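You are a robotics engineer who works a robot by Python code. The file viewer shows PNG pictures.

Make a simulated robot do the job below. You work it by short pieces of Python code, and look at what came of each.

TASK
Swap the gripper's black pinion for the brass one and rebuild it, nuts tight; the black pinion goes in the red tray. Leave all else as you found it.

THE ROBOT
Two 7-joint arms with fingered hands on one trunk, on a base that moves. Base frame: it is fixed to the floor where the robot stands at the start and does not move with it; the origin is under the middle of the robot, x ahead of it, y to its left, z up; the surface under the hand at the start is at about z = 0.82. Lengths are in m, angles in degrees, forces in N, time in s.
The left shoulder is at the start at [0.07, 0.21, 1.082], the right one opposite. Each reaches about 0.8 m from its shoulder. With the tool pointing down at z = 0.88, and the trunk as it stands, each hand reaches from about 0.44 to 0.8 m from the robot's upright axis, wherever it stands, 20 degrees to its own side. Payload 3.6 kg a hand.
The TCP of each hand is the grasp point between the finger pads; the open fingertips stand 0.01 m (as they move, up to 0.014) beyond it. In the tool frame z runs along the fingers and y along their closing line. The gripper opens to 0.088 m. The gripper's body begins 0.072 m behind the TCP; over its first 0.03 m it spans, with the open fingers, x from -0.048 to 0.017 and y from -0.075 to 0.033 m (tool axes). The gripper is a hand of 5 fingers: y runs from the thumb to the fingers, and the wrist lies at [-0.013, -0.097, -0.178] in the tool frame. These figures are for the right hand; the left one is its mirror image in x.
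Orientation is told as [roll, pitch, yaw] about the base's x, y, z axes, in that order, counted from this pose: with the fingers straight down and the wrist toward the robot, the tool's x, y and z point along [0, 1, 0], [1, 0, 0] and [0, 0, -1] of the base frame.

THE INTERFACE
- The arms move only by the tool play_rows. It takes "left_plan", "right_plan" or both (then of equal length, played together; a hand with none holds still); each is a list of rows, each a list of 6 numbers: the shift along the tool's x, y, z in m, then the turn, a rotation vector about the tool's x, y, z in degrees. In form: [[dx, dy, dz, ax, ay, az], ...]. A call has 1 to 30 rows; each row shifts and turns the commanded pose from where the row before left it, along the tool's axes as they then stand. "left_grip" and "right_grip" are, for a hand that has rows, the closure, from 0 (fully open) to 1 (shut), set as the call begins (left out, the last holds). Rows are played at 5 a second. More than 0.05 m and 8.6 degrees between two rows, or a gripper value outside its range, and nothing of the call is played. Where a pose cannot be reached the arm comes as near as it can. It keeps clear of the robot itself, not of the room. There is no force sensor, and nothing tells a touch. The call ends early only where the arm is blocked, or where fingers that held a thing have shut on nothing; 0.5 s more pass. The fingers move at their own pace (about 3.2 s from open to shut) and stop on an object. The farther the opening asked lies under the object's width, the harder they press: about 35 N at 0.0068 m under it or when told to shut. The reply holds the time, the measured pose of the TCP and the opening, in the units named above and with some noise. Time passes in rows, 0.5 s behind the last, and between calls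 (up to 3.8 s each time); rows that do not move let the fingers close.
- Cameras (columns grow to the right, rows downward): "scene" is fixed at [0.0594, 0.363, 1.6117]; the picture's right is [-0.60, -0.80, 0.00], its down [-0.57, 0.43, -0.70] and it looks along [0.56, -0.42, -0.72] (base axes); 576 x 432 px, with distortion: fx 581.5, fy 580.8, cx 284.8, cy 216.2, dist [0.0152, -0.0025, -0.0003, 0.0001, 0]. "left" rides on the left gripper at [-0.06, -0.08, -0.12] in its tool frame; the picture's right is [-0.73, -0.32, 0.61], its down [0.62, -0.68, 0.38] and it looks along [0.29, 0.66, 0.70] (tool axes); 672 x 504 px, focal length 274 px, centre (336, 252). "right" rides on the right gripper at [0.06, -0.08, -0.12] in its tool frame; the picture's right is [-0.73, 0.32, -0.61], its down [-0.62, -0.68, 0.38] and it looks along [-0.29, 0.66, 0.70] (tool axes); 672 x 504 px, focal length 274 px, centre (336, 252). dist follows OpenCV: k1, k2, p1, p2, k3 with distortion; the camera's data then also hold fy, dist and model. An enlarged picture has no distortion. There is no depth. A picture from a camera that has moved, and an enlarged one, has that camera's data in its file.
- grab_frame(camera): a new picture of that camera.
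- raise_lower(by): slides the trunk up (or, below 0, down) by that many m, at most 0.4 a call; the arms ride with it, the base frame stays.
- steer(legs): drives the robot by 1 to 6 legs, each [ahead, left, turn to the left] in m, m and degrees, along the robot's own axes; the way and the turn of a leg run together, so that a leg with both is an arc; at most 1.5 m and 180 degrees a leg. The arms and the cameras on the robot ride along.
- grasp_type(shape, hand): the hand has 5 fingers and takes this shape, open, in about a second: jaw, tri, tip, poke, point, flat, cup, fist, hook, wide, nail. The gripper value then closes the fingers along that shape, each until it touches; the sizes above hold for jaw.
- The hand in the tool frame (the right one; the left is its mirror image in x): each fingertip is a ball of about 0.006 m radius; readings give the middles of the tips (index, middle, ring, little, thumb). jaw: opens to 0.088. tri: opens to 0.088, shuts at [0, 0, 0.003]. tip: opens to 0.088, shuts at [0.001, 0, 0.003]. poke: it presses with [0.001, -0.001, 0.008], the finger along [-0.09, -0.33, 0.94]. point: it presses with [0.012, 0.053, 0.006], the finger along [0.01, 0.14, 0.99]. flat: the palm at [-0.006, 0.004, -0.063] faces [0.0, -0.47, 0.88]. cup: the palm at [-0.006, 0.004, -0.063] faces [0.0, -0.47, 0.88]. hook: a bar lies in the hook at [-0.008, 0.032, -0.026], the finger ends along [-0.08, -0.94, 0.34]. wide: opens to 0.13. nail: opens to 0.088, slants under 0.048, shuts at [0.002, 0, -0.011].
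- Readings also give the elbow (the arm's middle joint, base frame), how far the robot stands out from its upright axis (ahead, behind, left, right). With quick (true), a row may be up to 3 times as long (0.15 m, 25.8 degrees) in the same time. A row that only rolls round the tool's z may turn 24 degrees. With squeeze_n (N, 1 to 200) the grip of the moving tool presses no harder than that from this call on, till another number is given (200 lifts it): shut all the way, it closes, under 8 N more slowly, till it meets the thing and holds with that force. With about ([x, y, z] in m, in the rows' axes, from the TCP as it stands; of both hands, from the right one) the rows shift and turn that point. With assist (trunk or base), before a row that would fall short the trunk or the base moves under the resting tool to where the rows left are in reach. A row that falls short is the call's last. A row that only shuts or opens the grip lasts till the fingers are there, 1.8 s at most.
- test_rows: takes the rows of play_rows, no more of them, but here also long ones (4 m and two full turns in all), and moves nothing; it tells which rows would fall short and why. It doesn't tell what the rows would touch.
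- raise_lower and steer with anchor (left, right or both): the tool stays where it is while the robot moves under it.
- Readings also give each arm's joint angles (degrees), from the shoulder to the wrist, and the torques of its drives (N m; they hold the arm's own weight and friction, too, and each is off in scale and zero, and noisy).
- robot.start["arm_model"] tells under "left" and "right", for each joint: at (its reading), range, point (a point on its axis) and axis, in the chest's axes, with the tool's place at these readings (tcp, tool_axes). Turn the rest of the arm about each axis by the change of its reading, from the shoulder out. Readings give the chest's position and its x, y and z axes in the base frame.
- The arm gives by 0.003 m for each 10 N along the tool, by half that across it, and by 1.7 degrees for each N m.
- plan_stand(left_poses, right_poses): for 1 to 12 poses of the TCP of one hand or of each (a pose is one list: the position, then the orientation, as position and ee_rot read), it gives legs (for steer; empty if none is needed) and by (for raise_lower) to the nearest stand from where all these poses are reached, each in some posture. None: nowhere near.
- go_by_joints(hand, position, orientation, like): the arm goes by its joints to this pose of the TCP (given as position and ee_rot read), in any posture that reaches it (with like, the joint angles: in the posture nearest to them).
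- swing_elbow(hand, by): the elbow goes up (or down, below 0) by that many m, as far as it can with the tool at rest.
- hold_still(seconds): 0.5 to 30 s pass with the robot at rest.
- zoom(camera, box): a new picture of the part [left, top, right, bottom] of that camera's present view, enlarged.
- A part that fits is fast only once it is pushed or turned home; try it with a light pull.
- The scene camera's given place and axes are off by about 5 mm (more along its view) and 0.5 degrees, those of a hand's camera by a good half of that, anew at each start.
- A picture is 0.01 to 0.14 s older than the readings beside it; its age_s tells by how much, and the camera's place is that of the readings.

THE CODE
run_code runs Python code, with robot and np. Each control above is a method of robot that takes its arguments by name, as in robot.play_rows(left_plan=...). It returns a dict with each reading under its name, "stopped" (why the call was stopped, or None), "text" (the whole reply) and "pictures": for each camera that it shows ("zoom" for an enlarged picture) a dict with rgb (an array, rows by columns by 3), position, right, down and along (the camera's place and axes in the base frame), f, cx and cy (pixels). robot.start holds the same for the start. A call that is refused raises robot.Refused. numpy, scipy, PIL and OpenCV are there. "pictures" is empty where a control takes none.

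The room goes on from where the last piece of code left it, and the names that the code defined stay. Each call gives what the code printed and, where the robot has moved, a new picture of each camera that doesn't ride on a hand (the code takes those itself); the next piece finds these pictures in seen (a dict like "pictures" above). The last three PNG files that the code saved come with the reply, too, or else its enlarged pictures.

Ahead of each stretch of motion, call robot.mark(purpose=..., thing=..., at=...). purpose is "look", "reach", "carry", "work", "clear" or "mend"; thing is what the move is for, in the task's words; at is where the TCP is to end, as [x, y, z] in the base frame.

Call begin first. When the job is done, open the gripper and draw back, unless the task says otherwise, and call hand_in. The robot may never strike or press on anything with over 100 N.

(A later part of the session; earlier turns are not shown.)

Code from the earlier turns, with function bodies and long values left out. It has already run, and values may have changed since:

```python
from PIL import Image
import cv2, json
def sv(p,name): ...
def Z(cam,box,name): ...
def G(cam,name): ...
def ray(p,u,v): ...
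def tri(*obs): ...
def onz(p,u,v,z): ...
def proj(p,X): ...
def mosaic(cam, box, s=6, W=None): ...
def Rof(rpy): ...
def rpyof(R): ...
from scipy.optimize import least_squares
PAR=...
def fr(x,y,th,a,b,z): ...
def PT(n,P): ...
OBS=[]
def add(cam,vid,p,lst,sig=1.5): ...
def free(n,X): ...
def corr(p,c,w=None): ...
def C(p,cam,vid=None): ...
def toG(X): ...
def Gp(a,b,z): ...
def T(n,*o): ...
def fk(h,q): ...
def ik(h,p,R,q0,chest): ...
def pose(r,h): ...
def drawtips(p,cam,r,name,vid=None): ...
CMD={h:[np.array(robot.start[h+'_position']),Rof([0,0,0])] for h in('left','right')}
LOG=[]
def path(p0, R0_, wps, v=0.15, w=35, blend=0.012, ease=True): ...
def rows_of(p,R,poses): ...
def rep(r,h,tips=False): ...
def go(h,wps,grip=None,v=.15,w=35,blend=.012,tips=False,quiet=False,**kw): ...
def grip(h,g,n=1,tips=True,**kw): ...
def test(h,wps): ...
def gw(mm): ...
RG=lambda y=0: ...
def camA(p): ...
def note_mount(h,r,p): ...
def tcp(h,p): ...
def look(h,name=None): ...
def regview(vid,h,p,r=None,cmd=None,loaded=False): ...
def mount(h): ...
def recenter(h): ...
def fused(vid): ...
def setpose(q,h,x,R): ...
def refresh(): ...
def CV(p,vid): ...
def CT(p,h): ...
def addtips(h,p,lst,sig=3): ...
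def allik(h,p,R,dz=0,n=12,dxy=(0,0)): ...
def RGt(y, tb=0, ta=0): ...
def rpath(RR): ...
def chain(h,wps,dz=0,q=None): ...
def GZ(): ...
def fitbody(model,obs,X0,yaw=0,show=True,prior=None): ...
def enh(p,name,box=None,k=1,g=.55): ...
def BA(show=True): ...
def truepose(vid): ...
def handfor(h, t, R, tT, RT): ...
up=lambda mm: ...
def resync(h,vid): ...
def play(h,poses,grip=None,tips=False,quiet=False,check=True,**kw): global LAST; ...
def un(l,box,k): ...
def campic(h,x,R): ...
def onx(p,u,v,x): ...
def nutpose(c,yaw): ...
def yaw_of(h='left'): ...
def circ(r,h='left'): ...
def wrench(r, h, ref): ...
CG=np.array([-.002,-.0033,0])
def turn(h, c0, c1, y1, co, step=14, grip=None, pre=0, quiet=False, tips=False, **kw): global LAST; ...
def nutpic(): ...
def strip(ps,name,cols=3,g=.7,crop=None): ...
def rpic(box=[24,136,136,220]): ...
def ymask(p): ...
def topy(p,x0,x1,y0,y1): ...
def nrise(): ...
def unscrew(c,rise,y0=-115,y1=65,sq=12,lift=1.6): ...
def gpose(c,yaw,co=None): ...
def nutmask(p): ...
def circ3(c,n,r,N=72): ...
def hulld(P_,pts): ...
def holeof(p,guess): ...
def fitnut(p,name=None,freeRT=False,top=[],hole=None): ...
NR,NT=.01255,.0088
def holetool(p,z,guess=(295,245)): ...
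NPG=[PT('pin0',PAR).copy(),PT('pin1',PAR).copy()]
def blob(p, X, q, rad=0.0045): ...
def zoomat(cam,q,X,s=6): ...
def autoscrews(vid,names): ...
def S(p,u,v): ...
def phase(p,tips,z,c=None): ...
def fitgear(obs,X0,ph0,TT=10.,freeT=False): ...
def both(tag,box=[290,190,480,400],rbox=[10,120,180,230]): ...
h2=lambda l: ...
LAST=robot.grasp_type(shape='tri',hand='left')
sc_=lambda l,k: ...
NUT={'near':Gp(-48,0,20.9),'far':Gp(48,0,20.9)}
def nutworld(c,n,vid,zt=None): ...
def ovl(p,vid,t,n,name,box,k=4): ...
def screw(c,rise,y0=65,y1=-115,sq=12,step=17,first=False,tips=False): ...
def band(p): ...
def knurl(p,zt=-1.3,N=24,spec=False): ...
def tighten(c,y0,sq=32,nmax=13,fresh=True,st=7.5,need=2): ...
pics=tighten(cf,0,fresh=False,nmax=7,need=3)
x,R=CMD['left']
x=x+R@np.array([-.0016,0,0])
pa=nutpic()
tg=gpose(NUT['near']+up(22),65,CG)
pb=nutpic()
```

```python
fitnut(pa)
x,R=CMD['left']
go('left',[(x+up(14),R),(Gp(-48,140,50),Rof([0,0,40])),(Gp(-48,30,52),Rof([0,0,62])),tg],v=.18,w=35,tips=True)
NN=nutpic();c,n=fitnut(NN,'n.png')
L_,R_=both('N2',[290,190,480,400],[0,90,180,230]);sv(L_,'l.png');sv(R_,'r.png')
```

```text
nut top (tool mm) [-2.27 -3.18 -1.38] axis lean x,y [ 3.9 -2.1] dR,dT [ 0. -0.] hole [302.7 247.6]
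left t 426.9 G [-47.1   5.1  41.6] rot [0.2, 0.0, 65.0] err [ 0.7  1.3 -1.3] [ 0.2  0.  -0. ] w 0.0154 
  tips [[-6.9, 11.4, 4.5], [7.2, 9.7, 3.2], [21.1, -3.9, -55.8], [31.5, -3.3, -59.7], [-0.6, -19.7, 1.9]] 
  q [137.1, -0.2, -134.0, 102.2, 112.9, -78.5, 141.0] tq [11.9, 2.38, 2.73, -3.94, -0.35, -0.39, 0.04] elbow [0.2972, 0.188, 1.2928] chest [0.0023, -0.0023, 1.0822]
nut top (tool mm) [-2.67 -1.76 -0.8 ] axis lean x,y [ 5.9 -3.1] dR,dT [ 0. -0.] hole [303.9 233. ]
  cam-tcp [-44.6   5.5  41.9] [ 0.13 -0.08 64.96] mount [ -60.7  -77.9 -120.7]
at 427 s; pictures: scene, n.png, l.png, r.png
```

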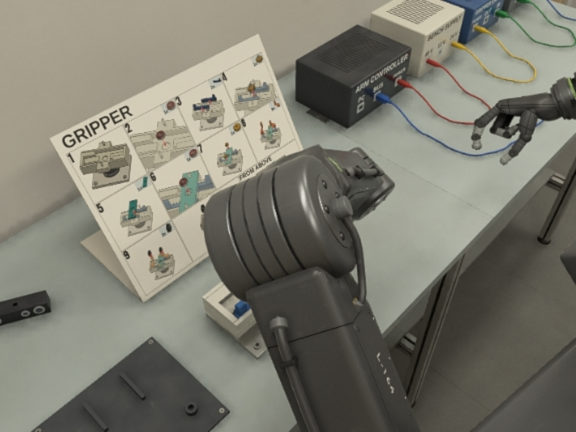

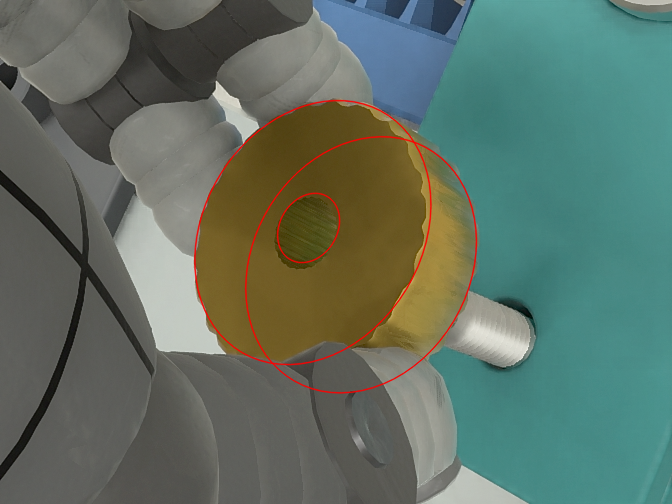

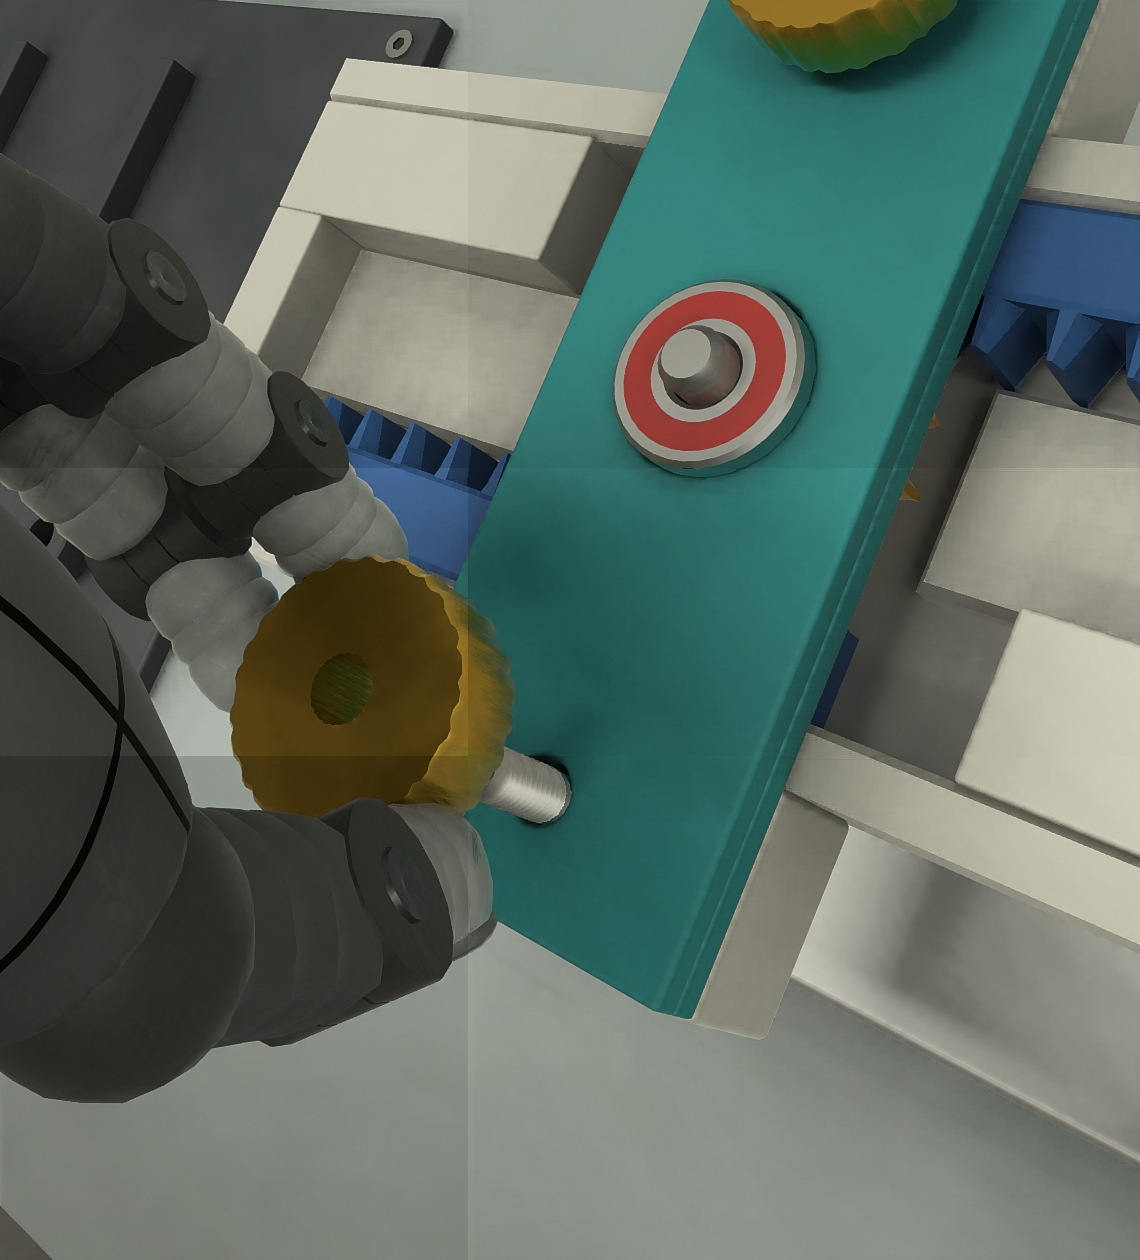

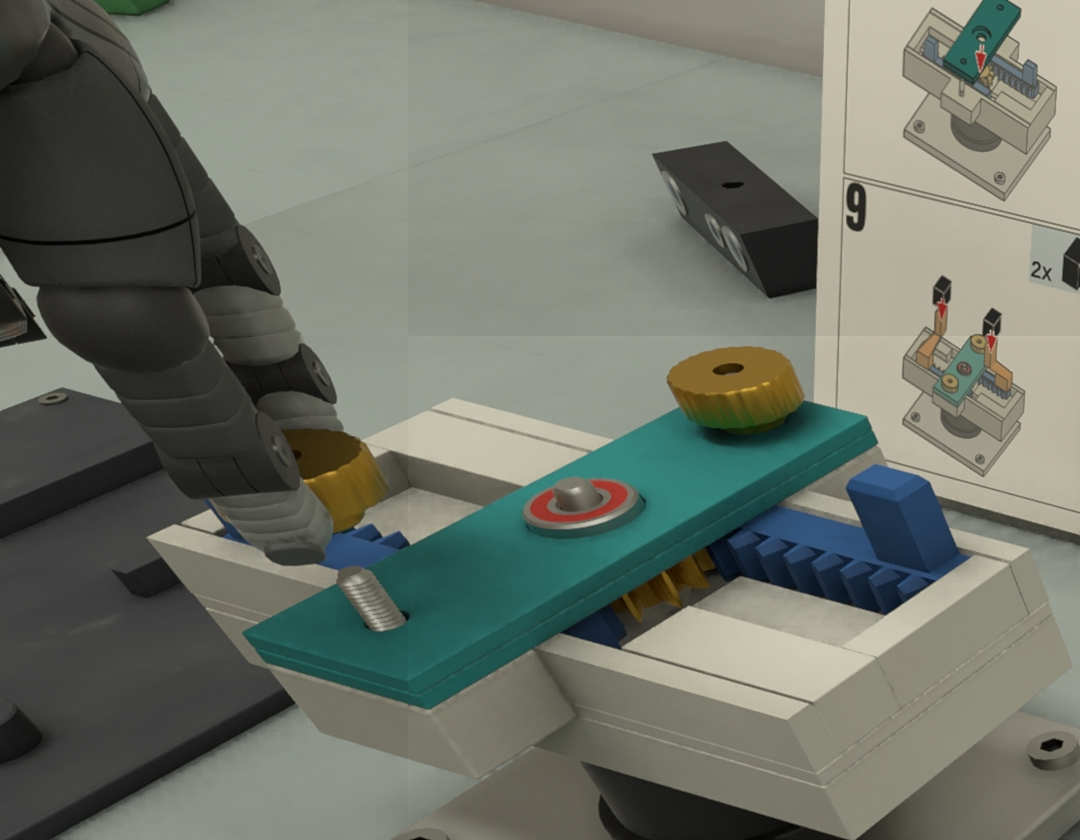

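```python
last=[o for o in OBS[-22:]]
for o in last: print(o[0],o[1],o[3],o[4],o[5])
def pred(p,vid,names):
    q=CV(p,vid)
    for nm in names:
        try: print(nm,proj(q,PT(nm,PAR)).round(0),end='; ')
        except Exception as e: pass
    print()
NM=[('body',i,j) for i in(1,-1) for j in(1,-1)]+[('screw',i,j) for i in(1,-1) for j in(1,-1)]+[('ls',i,j) for i in(1,-1) for j in(1,-1)]+[('stud',-1,0),('studc',-1,0),'sh2','cfr','cnr']
pred(L_,'lN2',NM);pred(R_,'rN2',NM)
```

```text
right rz ('body', 1, -1) 968 309
right rz ('screw', 1, -1) 993 507
left lc1 ('body', -1, -1) 608.1666666666666 136.16666666666666
left lc1 ('rs', -1, 1) 346.8333333333333 285.5
right rc1 ('body', -1, -1) 727 600
right rc1 ('body', 1, -1) 966 429
right rc1 ('screw', 1, -1) 991 627
scene s sh2 358 276
scene s cfr 247 124
scene s cnr 594 399
right rn1 ('stud', -1, 0) 287 573
right rn1 ('stud', 1, 0) 669 378
right rn1 ('body', -1, 1) 85 539
right rn1 ('body', -1, -1) 727 720
right rn1 ('body', 1, -1) 965 549
right rn1 ('screw', 1, -1) 990 747
right rn1 sh2 510 484
right rn1 cfr 804 416
right rn1 cnr 369 710
left ln1 ('studc', 1, 0) 509.1666666666667 329.8333333333333
left ln1 sh2 372.1666666666667 1038.8333333333333
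left ln1 cfr 822.8333333333334 549.5
('body', 1, 1) [348.  60.]; ('body', 1, -1) [1873.  227.]; ('body', -1, 1) [140. 503.]; ('body', -1, -1) [1575. 1129.]; ('screw', 1, 1) [744. 253.]; ('screw', 1, -1) [1538.  398.]; ('screw', -1, 1) [533. 749.]; ('screw', -1, -1) [1286. 1109.]; ('ls', 1, 1) [-58.   1.]; ('ls', 1, -1) [400.  46.]; ('ls', -1, 1) [-304.  485.]; ('ls', -1, -1) [ 84. 725.]; ('stud', -1, 0) [480. 767.]; ('studc', -1, 0) [542. 792.]; sh2 [688. 350.]; cfr [1107. -114.]; cnr [ 695. 1015.]; 
('body', 1, 1) [448. 398.]; ('body', 1, -1) [1026.  549.]; ('body', -1, 1) [142. 538.]; ('body', -1, -1) [784. 720.]; ('screw', 1, 1) [712. 652.]; ('screw', 1, -1) [1049.  746.]; ('screw', -1, 1) [412. 846.]; ('screw', -1, -1) [791. 962.]; ('ls', 1, 1) [ 48. 398.]; ('ls', 1, -1) [531. 529.]; ('ls', -1, 1) [-633.  661.]; ('ls', -1, -1) [-61. 846.]; ('stud', -1, 0) [346. 572.]; ('studc', -1, 0) [383. 623.]; sh2 [567. 483.]; cfr [863. 415.]; cnr [427. 710.];
at 427 s; pictures: none, as the robot has not moved
```

```python
add('left','lN2',L_,[(('body',1,1),346,59),(('ls',1,-1),398,43),(('studc',-1,0),540,790),('sh2',686,350),('cnr',693,1017)])
add('right','rN2',R_,[(('body',1,1),453,398),(('body',1,-1),1029,549),(('body',-1,1),148,538),(('body',-1,-1),789,720),(('screw',1,-1),1052,746),(('stud',-1,0),349,572),('sh2',571,483),('cfr',866,416),('cnr',431,710)])
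BA(False)
X,N_,c_=nutworld(c,n,'lN2');print('nut top',toG(X),'axis',GZ().T@N_,'bottom',toG(X+N_*.013),'stud',toG(PT(('stud',-1,0),PAR)),toG(PT(('studc',-1,0),PAR)),NR,NT)
print('true',toG(truepose('lN2')[0]),'cmd',toG(CMD['left'][0]))
q=CV(R_,'rN2');im=(255*(R_['rgb']/255.)**.7).astype('uint8');im=cv2.resize(im[380:660,220:460],None,fx=4,fy=4,interpolation=cv2.INTER_CUBIC)
def dr(P,col): cv2.polylines(im,[(((proj(q,P)-[220,380])*4+1.5)*16).astype(np.int32)],True,col,1,cv2.LINE_AA,4)
for k,rr in((0,NR),(NT,NR),(0,.0033),(.0135,.007)): dr(circ3(X+N_*k,N_,rr),(255,0,0))
Image.fromarray(im).save('o.png')
```

```text
nut top [-45.7   1.3  43. ] axis [-0.11681783  0.01438581 -0.99304916] bottom [-47.3   1.5  30.1] stud [-48.   -0.   20.1] [-48.   -0.    7.6] 0.01255 0.0088
true [-46.9   4.3  42.2] cmd [-47.8   3.9  42.9]
at 427 s; pictures: o.png
```

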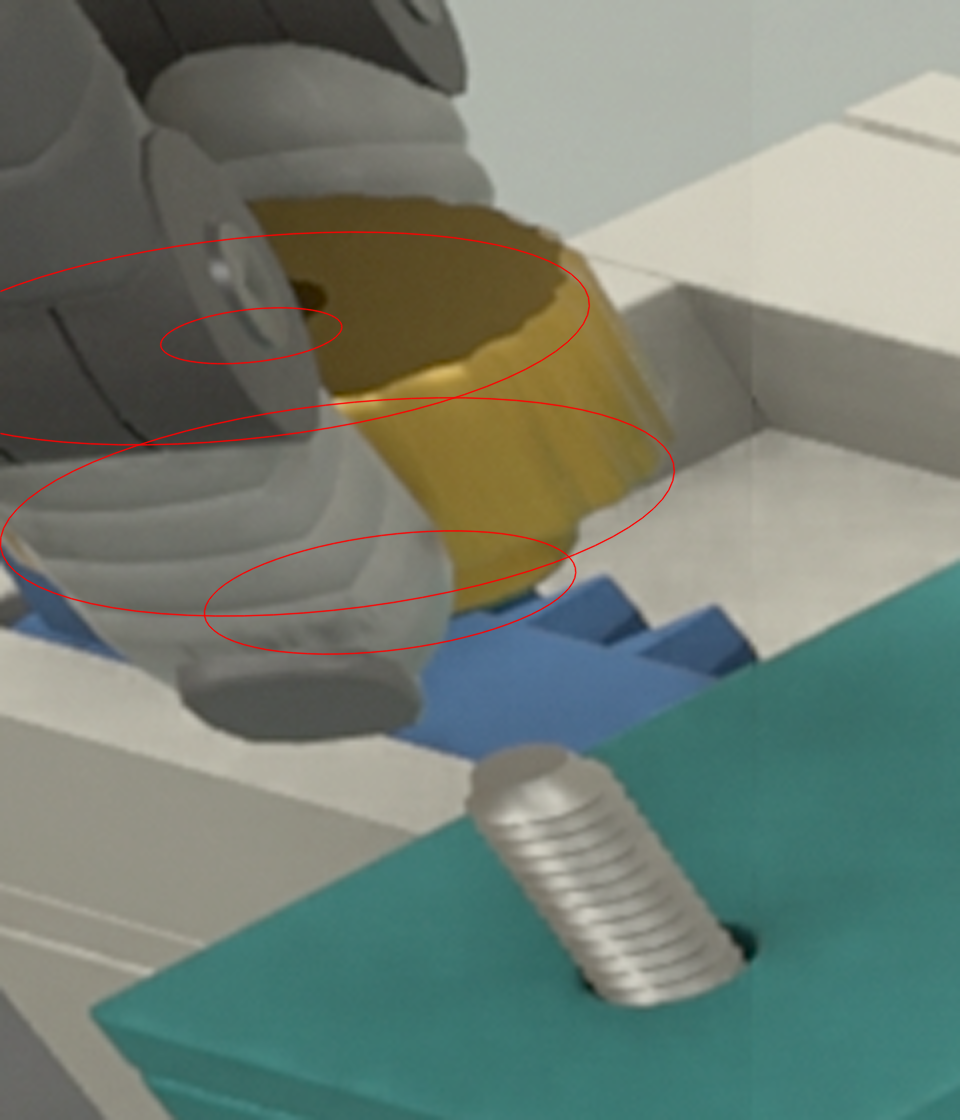

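```python
def nut2(NN,vidl,Rp,vidr,rtop,rbot,rhub,ltop,X0,crop=(220,380)):
    ql=CV(NN,vidl);qr=CV(Rp,vidr);m=nutmask(NN);ct=max(cv2.findContours(m,cv2.RETR_EXTERNAL,cv2.CHAIN_APPROX_NONE)[0],key=len)[::3,0].astype(float)
    hole=holeof(NN,[ct[:,0].min()+104,ct[:,1].min()+134]);ct=ct[(ct[:,1]<hole[1]+88)&(ct[:,0]<hole[0]+70)]
    cv_=lambda l:(np.array(l,float)-1.5)/4+crop
    def un_(x):
        n=GZ()@np.array([x[3]/57.3,x[4]/57.3,-1]);return X0+GZ()@x[:3]/1e3,n/np.linalg.norm(n)
    def f(x):
        c,n=un_(x);R1=NR+x[5]/1e3;a=proj(ql,circ3(c,n,R1));b=proj(ql,circ3(c+n*NT,n,R1))
        return np.r_[hulld(np.r_[a,b],ct)/6,(proj(ql,c)-hole),hulld(a,np.array(ltop[0],float))/2,hulld(b,np.array(ltop[1],float))/2,
          hulld(proj(qr,circ3(c,n,R1)),cv_(rtop)),hulld(proj(qr,circ3(c+n*NT,n,R1)),cv_(rbot)),x[5]/.3]
    s=least_squares(f,np.zeros(6),loss='soft_l1');c,n=un_(s.x);print('top',toG(c),'lean',s.x[3:].round(1),'bottom',toG(c+n*.0135),'rms',np.sqrt((s.fun**2).mean()).round(2))
    im=(255*(Rp['rgb']/255.)**.7).astype('uint8');im=cv2.resize(im[crop[1]:crop[1]+126*2,crop[0]:crop[0]+240],None,fx=4,fy=4,interpolation=cv2.INTER_CUBIC);il=cv2.resize((255*(NN['rgb']/255.)**.7).astype('uint8'),None,fx=2,fy=2)
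    for k,rr in((0,NR+s.x[5]/1e3),(NT,NR+s.x[5]/1e3),(0,.0033),(.0135,.007)):
        P=circ3(c+n*k,n,rr)
        cv2.polylines(im,[(((proj(qr,P)-crop)*4+1.5)*16).astype(np.int32)],True,(255,0,0),1,cv2.LINE_AA,4);cv2.polylines(il,[((proj(ql,P)*2+.5)*16).astype(np.int32)],True,(255,0,0),1,cv2.LINE_AA,4)
    Image.fromarray(np.hstack([im[:,:800],il[:,300:1150]])).save('o.png');return c,n
X2,N2=nut2(NN,'lN2',R_,'rN2',[(255,202),(350,196),(430,200),(490,210),(535,228),(563,245),(568,275),(548,305),(520,328),(465,360),(400,380),(335,396)],[(672,442),(660,472),(630,492),(590,512)],None,
  [[(405,135),(420,175),(424,215),(420,255),(405,295),(385,325)],[(472,200),(478,240),(473,280),(455,318)]],X)
```

```text
top [-46.2  -0.1  44.9] lean [-2.7 -0.8  0. ] bottom [-46.9  -0.3  31.4] rms 0.43
at 427 s; pictures: o.png
```

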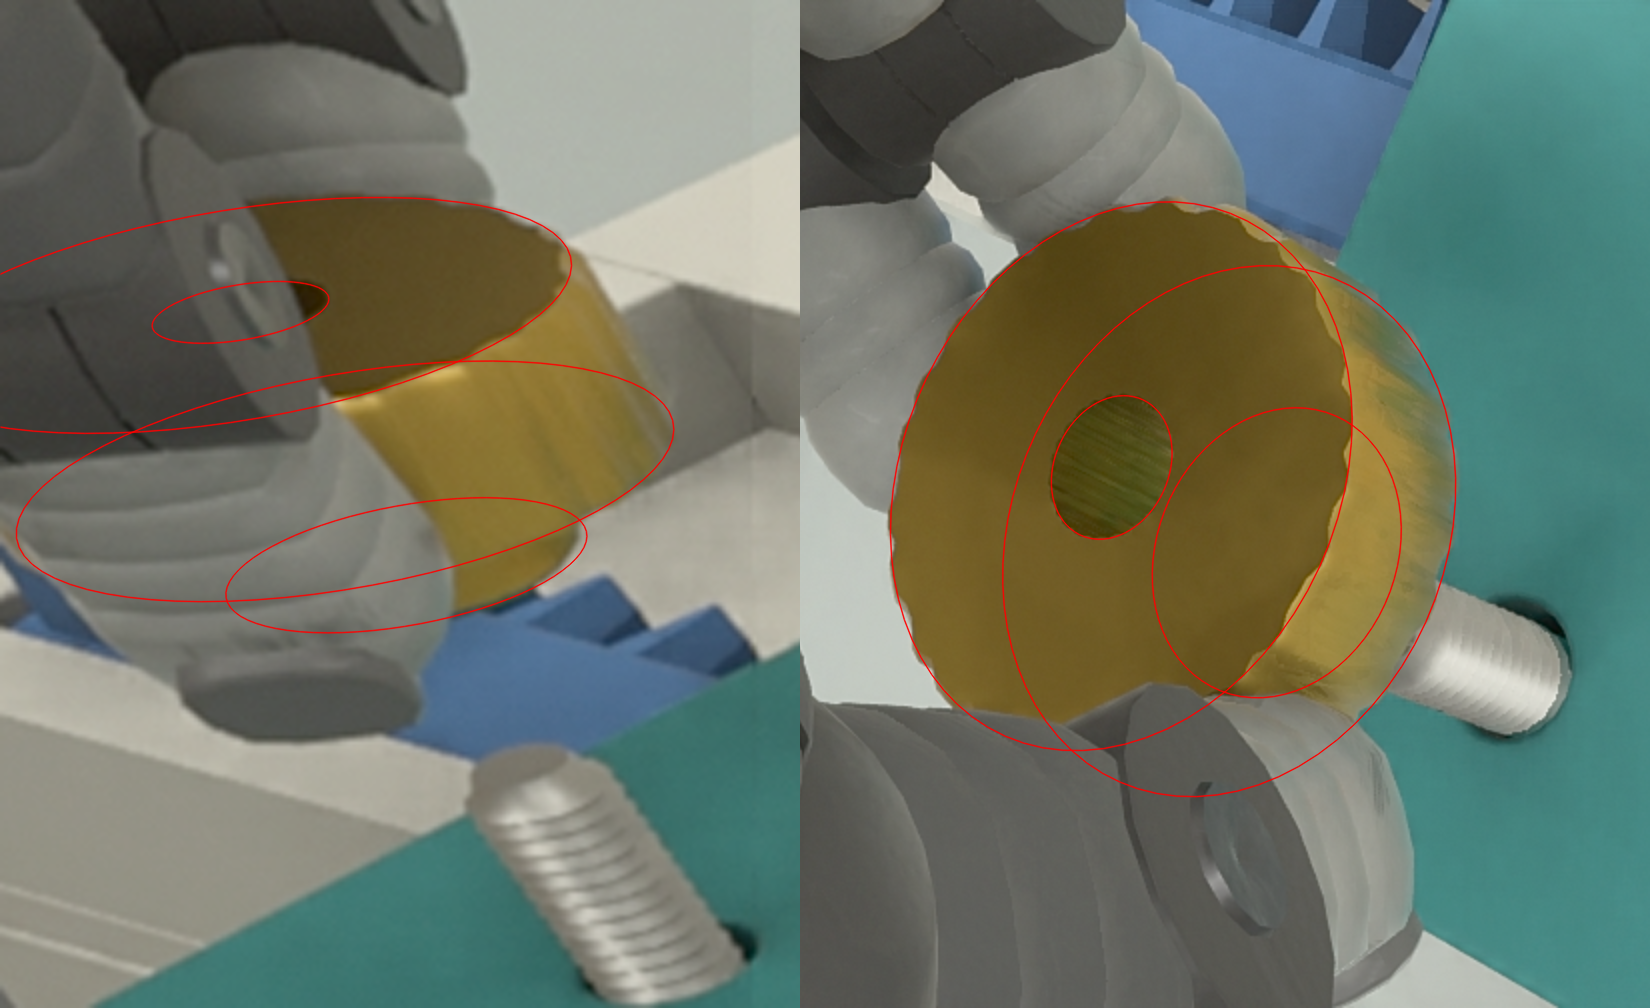

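```python
x,R=CMD['left'];x=x+GZ()@np.array([-.0012,.00025,0])
play('left',[(x-up(z),R) for z in(3,7,10,12.5,15,17,18.7,19.8)],tips=True)
pa=nutpic();pb=rpic([25,140,115,207]);strip([pa,pb],'s.png',2)
```

```text
left t 428.9 G [-48.3   4.   23.1] rot [0.2, -0.1, 64.9] err [ 0.7 -0.1  0. ] [ 0.2 -0.1 -0.1] w 0.0147 
  tips [[-6.9, 11.4, 4.5], [7.2, 9.7, 3.2], [20.5, -2.9, -55.4], [31.5, -3.3, -59.7], [0.9, -21.0, 2.0]] 
  q [135.1, -1.1, -134.8, 102.7, 111.4, -76.9, 143.1] tq [11.54, 2.18, 2.98, -3.99, -0.41, -0.17, 0.1] elbow [0.3006, 0.1798, 1.2823] chest [0.002, -0.0025, 1.0822]
at 429 s; pictures: scene, s.png
```

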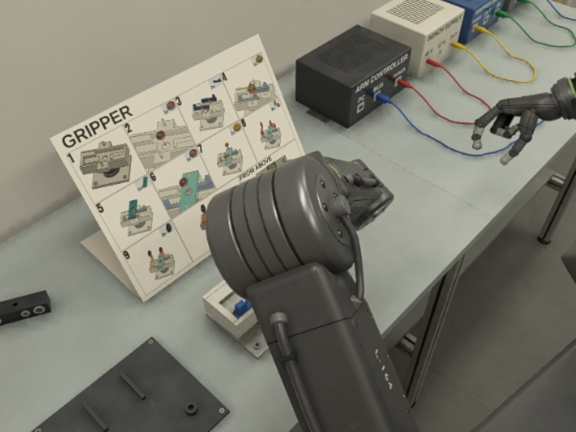

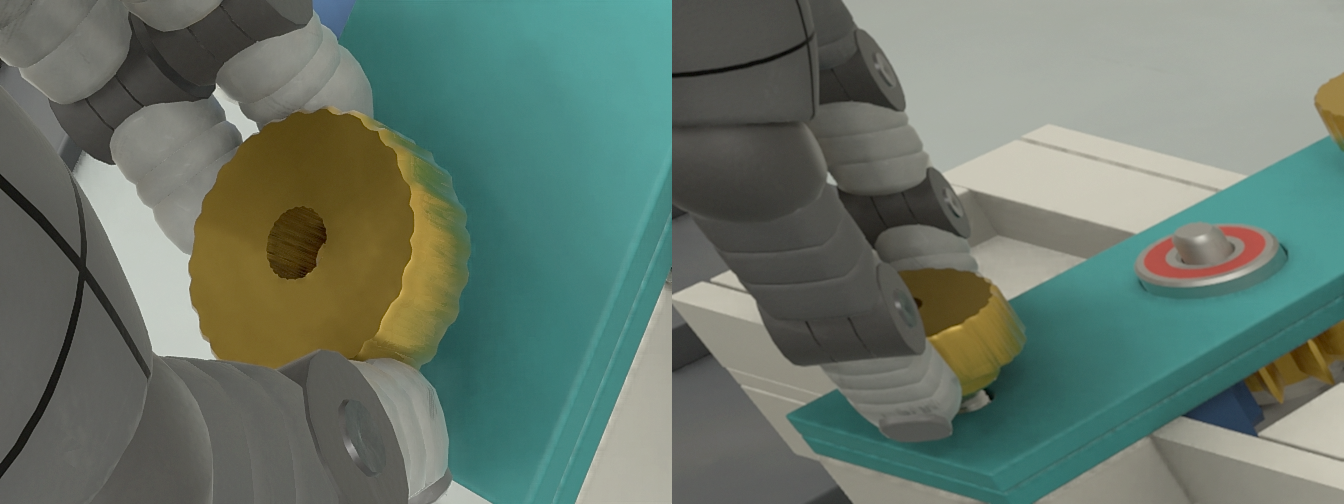

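```python
cn=NUT['near']+GZ()@np.array([-.0003,-.0001,.0002])
robot.mark(purpose='work',thing='near nut',at=cn.tolist())
p1=screw(cn,2.3,first=True,step=12,tips=True);r1=rpic([25,140,115,207])
p2=screw(cn,3.6,tips=True);r2=rpic([25,140,115,207])
strip([p1[1],r1,p2[0],p2[1],r2],'s.png');print([band(p) for p in(p1[1],*p2)],holetool(p2[0],-1.3,(285,240)))
```

```text
left t 432.7 G [-48.8  -4.1  22.4] rot [-0.1, -0.4, -115.1] err [-0.1 -0.9 -0.4] [-0.1 -0.4 -0.1] w 0.0148 
  tips [[-8.6, 11.8, 4.9], [8.1, 9.9, 3.9], [20.5, -2.9, -55.4], [31.5, -3.3, -59.7], [1.5, -18.6, 2.0]] 
  q [101.8, 34.2, -101.7, 91.1, 134.0, -67.8, -68.0] tq [14.19, -0.37, 4.94, -0.75, 0.4, -0.58, 0.06] elbow [0.3338, 0.3585, 1.1308] chest [0.0025, -0.0013, 1.0817]
left t 441.0 G [-48.5  -1.3  24.1] rot [-0.2, -0.1, -115.1] err [0.2 1.9 0. ] [-0.2 -0.1 -0.1] w 0.0172 
  tips [[-8.1, 12.7, 3.0], [7.0, 12.4, 2.7], [21.4, -2.6, -55.3], [30.8, -3.9, -58.1], [-0.5, -18.0, 2.2]] 
  q [101.6, 34.3, -101.2, 91.1, 133.5, -68.4, -67.5] tq [14.38, -1.69, 6.91, -1.64, 0.55, 0.9, -0.09] elbow [0.3336, 0.3605, 1.132] chest [0.0015, 0.001, 1.0809]
[20.5, 21.25, 17.0] [ 0.4 -1.4 -1.3]
at 441 s; pictures: scene
```

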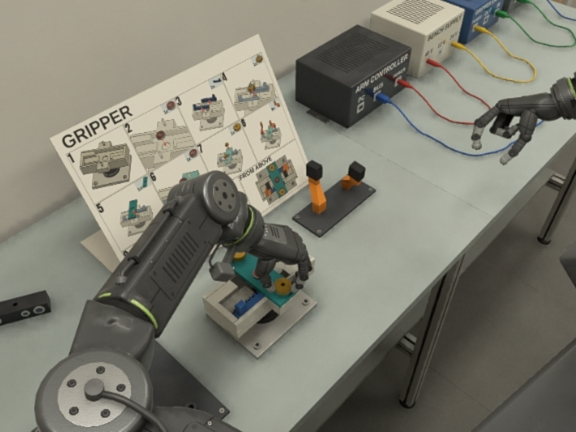

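View /workdir/runs/start0/s.png

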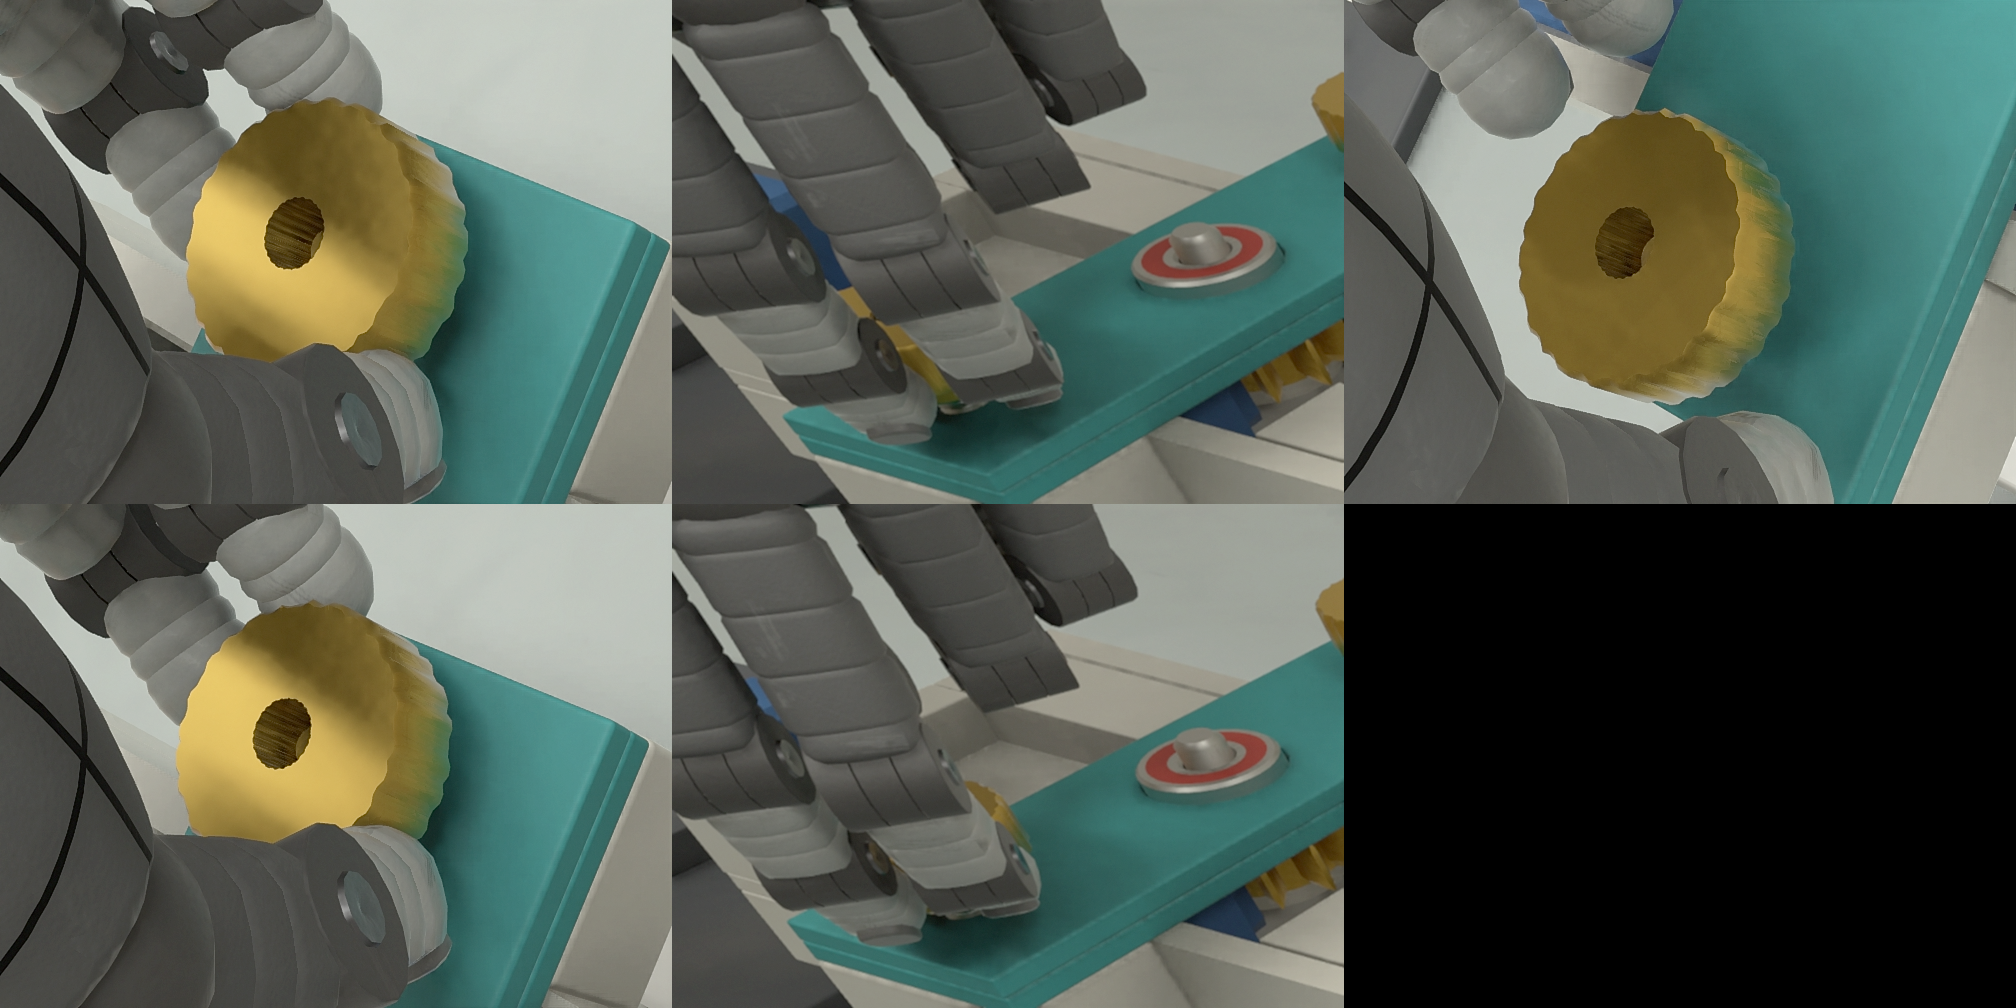

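```python
ps=[]
for k in range(2,8):
    p=screw(cn,3.9-.5*k);ps.append(p[1]);print(k,[band(q) for q in p],LAST['left_joint torques'][4:],(np.array(LAST['left_fingertips'])[[0,1,4],:2]*1000).round(1).tolist())
    if LAST['left_joint torques'][6]<-.3: break
strip(ps,'s.png')
```

```text
left t 449.3 G [-49.   -1.6  22.5] rot [-0.2, 0.0, -114.9] err [-0.3  1.6 -0.9] [-0.2  0.   0.1] w 0.0163 
2 [19.5, 14.0] [0.31, 0.99, -0.11] [[-7.9, 13.3], [8.1, 13.3], [-1.0, -17.8]]
left t 457.5 G [-47.7  -1.8  22.9] rot [-0.2, -0.2, -115.2] err [1.  1.4 0. ] [-0.2 -0.2 -0.2] w 0.0166 
3 [17.0, 10.75] [0.56, 1.09, -0.12] [[-7.7, 13.0], [8.4, 12.3], [-1.1, -17.9]]
left t 465.9 G [-48.8  -0.5  21.7] rot [-0.2, -0.2, -115.1] err [-0.1  2.7 -0.7] [-0.2 -0.2 -0.1] w 0.018 
4 [8.75, 7.0] [0.11, 0.97, -0.15] [[-7.3, 12.0], [8.5, 12.9], [-1.7, -18.2]]
left t 474.3 G [-48.7  -2.8  21.4] rot [-0.3, -0.1, -115.0] err [ 0.   0.4 -0.5] [-0.3 -0.1  0. ] w 0.0144 
5 [7.0, 6.0] [-0.06, 0.75, -0.15] [[-9.3, 11.4], [9.0, 12.9], [1.5, -18.9]]
left t 482.6 G [-48.8  -2.1  20.5] rot [0.1, -0.1, -115.1] err [-0.1  1.1 -0.9] [ 0.1 -0.1 -0.1] w 0.0154 
6 [3.75, 1.5] [0.17, 0.97, -0.16] [[-7.9, 12.9], [6.6, 12.9], [0.0, -18.6]]
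left t 490.6 G [-48.6  -1.7  19.3] rot [0.0, 0.0, -115.3] err [ 0.1  1.5 -1.6] [ 0.   0.  -0.3] w 0.0171 
7 [-0.5, -3.75] [0.49, 1.08, -0.14] [[-7.8, 13.6], [8.4, 12.9], [-1.8, -17.6]]
at 491 s; pictures: scene
```

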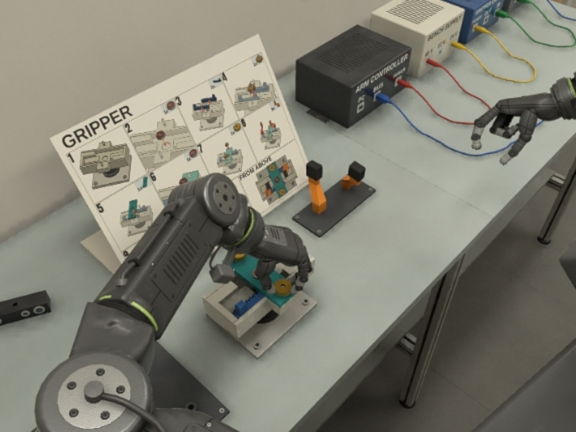

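View /workdir/runs/start0/s.png

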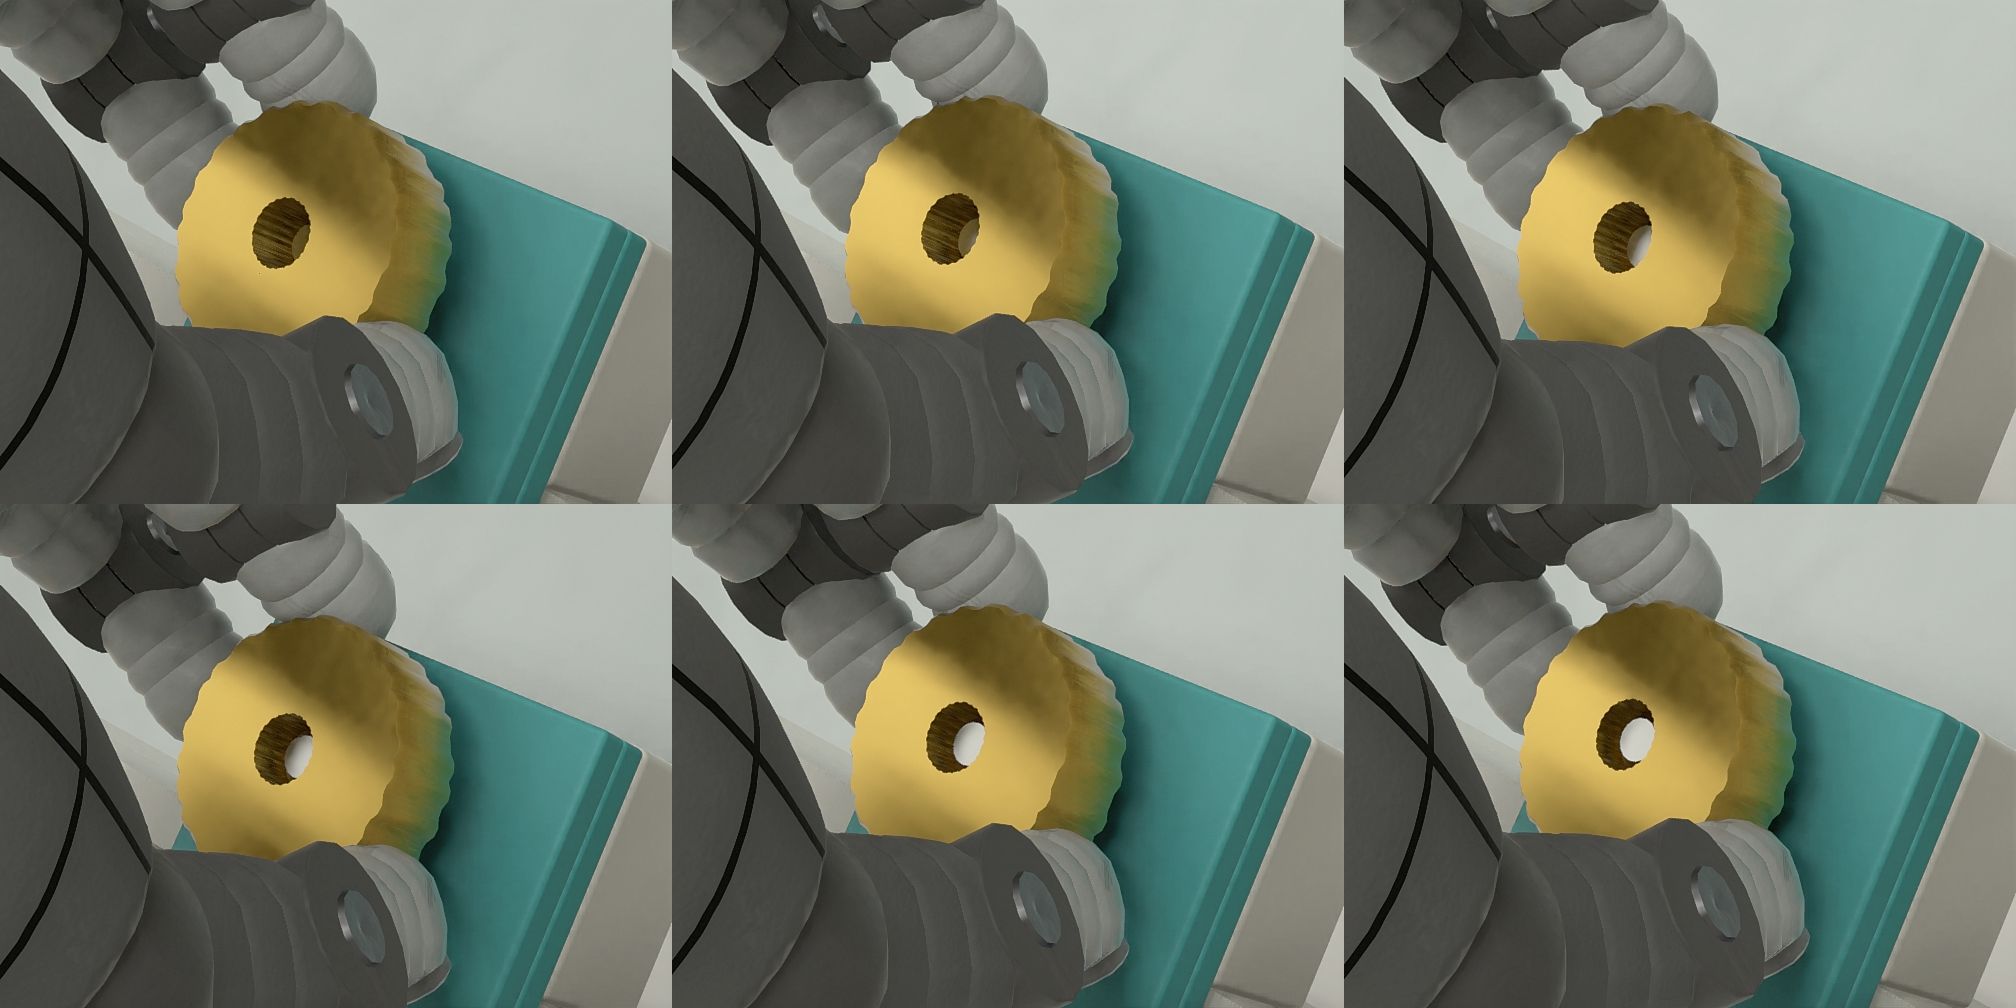

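```python
def tight2(c,nmax,st=7.5):
    y=yaw_of();ph=knurl(nutpic())[0];yl=LAST['left_ee_rot'][2];tot=0;stall=0;pics=[]
    for i in range(nmax):
        y-=st
        if y<-134: break
        r=play('left',[gpose(c,y,CG)],quiet=True);p=nutpic();pics.append(p);k=knurl(p)[0]
        dy=yl-r['left_ee_rot'][2];yl=r['left_ee_rot'][2];slip=((ph-k)-dy/2+7.5)%15-7.5+dy/2;ph=k;tot+=dy-slip
        tp=(np.array(r['left_fingertips'])[[0,1,4],:2]*1000).round(1)
        print(round(y,1),'nut',round(dy-slip,1),'sum',round(tot,1),'tq',r['left_joint torques'][4:],'tips',tp.tolist(),'band',band(p))
        stall=stall+1 if dy-slip<2.5 else 0
        if stall>=3 or tp[2,0]<-8.5: break
    return pics
tighten(cn,20,nmax=0)
turn('left',cn,cn,-10,CG,step=8,tips=True)
pics=tight2(cn,17);strip(pics[-6:],'s2.png')
```

```text
open (-2.3, 0.17)
left t 498.5 G [-44.9   0.2  20.8] rot [0.0, 0.3, -10.0] err [-0.4 -0.5 -0.3] [0.  0.3 0. ] w 0.0123 
  tips [[-8.2, 12.0, 2.6], [7.1, 9.2, 3.0], [20.4, -3.5, -55.4], [30.3, -4.8, -58.6], [-4.3, -19.4, 2.0]] 
  q [128.0, 28.6, -126.3, 123.2, 68.7, -54.0, 92.2] tq [13.33, 1.14, 3.51, -4.31, -0.8, -0.9, -0.14] elbow [0.3017, 0.3366, 1.237] chest [0.0015, -0.0026, 1.0801]
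-17.5 nut -1.2 sum -1.2 tq [-1.32, -2.07, -0.26] tips [[-11.9, 9.8], [4.4, 12.7], [5.8, -17.0]] band -4.75
-25.0 nut 1.3 sum 0.1 tq [-1.35, -1.16, -0.17] tips [[-10.0, 10.4], [8.2, 10.6], [2.7, -16.7]] band -4.75
-32.5 nut 8.1 sum 8.2 tq [-0.92, 0.01, -0.03] tips [[-8.4, 11.5], [8.6, 9.0], [-2.8, -17.8]] band -5.0
-40.0 nut 3.2 sum 11.4 tq [-1.3, 0.22, -0.13] tips [[-8.9, 12.4], [11.8, 6.8], [-3.6, -16.9]] band -4.75
-47.5 nut -1.2 sum 10.2 tq [-1.14, 0.64, -0.17] tips [[-9.2, 12.0], [11.7, 7.0], [0.3, -16.7]] band -5.0
-55.0 nut 10.6 sum 20.8 tq [-1.13, 0.6, -0.24] tips [[-9.2, 12.0], [10.2, 7.9], [1.6, -16.8]] band -5.0
-62.5 nut -1.7 sum 19.1 tq [0.39, -1.98, -0.07] tips [[-6.9, 7.8], [7.5, 7.8], [1.5, 11.8]] band 11.75
left t 506.2 G [-41.4  -7.1  24.1] rot [-0.2, -0.7, -63.0] err [ 4.3 -4.1  3. ] [-0.2 -0.7  7. ] w 0.0 STOP stopped in row 1 (left hand): the held thing left the tool; the commanded pose is now the measured one
  tips [[-9.1, 7.4, 4.6], [6.1, 7.9, 5.8], [20.9, -2.4, -57.4], [31.0, -4.5, -61.3], [1.5, 5.9, -4.2]] 
  q [117.0, 40.5, -117.5, 112.7, 103.7, -36.4, 3.2] tq [10.48, -0.04, 3.19, -0.12, 0.38, -1.73, -0.05] elbow [0.2985, 0.3903, 1.1815] chest [0.0033, -0.0035, 1.0806]
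clock: 506.2
left_position: [0.4803, 0.0493, 0.9333]
left_ee_rot: [-0.2, -0.7, -63.0]
left_width: 0.0
left_shape: tri
left_fingertips: [[-0.0091, 0.0074, 0.0046], [0.0061, 0.0079, 0.0058], [0.0209, -0.0024, -0.0574], [0.031, -0.0045, -0.0613], [0.0015, 0.0059, -0.0042]]
left_joint angles: [117.0, 40
Traceback (most recent call last):
  File "code128", line 15, in <module>
    pics=tight2(cn,17);strip(pics[-6:],'s2.png')
  File "code128", line 6, in tight2
    r=play('left',[gpose(c,y,CG)],quiet=True);p=nutpic();pics.append(p);k=knurl(p)[0]
  File "code41", line 12, in play
    rep(r,h,True);print(r['text'][:300]);raise RuntimeError('stopped')
                                         ^^^^^^^^^^^^^^^^^^^^^^^^^^^^^
RuntimeError: stopped
at 506 s; pictures: scene, 1187_zoom.png, 1190_zoom.png, 1193_zoom.png
```

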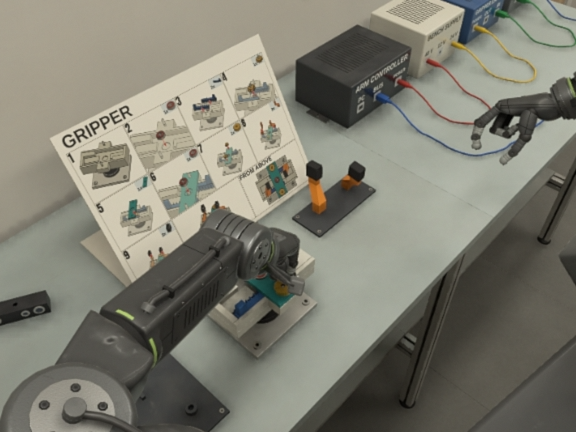

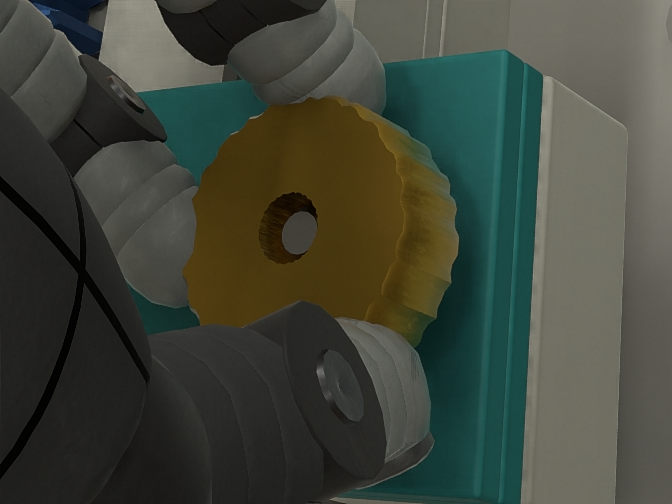

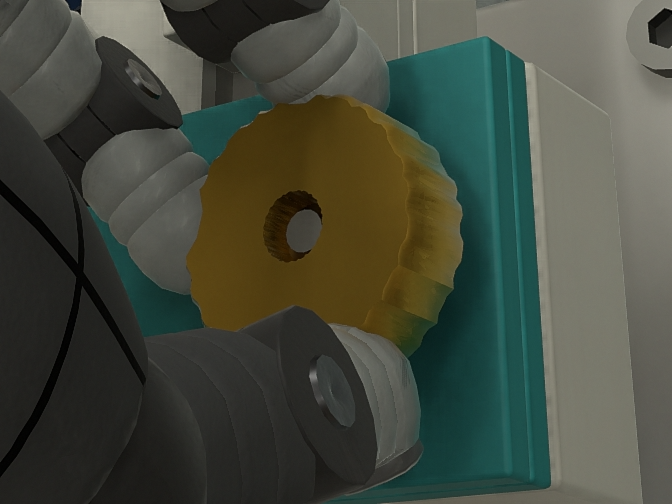

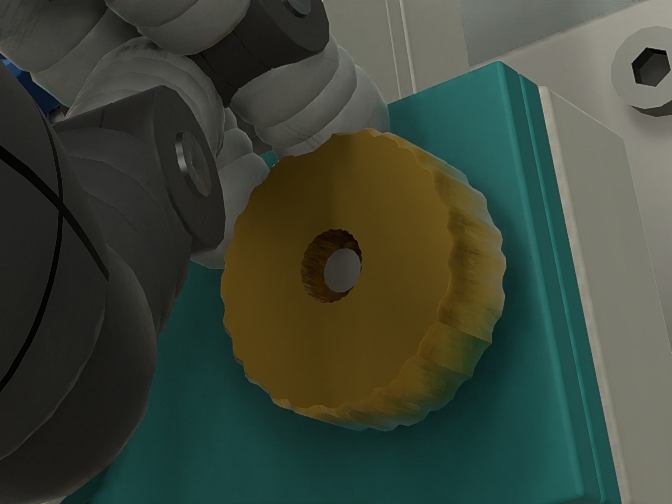

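```python
CMD['left']=list(pose(LAST,'left'))
L_,R_=both('N3',[230,170,480,400],[0,90,180,230]);sv(L_,'l.png');sv(R_,'r.png');pred(L_,'lN3',NM)
NN=nutpic(); print(holetool(NN,-1.3,(330,265)),holeof(NN,(330,265))); sv(NN,'n.png')
```

```text
cam-tcp [-42.4  -7.   23.7] [ -0.22  -0.77 -63.09] mount [ -59.8  -80.1 -120. ]
('body', 1, 1) [ 259. 2026.]; ('body', 1, -1) [312. 518.]; ('body', -1, 1) [ 939. 2086.]; ('body', -1, -1) [705. 302.]; ('screw', 1, 1) [ 644. 1607.]; ('screw', 1, -1) [593. 841.]; ('screw', -1, 1) [1290. 1556.]; ('screw', -1, -1) [1069.  665.]; ('ls', 1, 1) [ 639. 8528.]; ('ls', 1, -1) [ 508. 2726.]; ('ls', -1, 1) [27047. 73919.]; ('ls', -1, -1) [2288. 3351.]; ('stud', -1, 0) [771. 871.]; ('studc', -1, 0) [843. 901.]; sh2 [ 418. 1005.]; cfr [122. 976.]; cnr [961. 680.]; 
[-3.5 -6.5 -1.3] [329.70150757 263.96762085]
at 506 s; pictures: l.png, r.png, n.png
```

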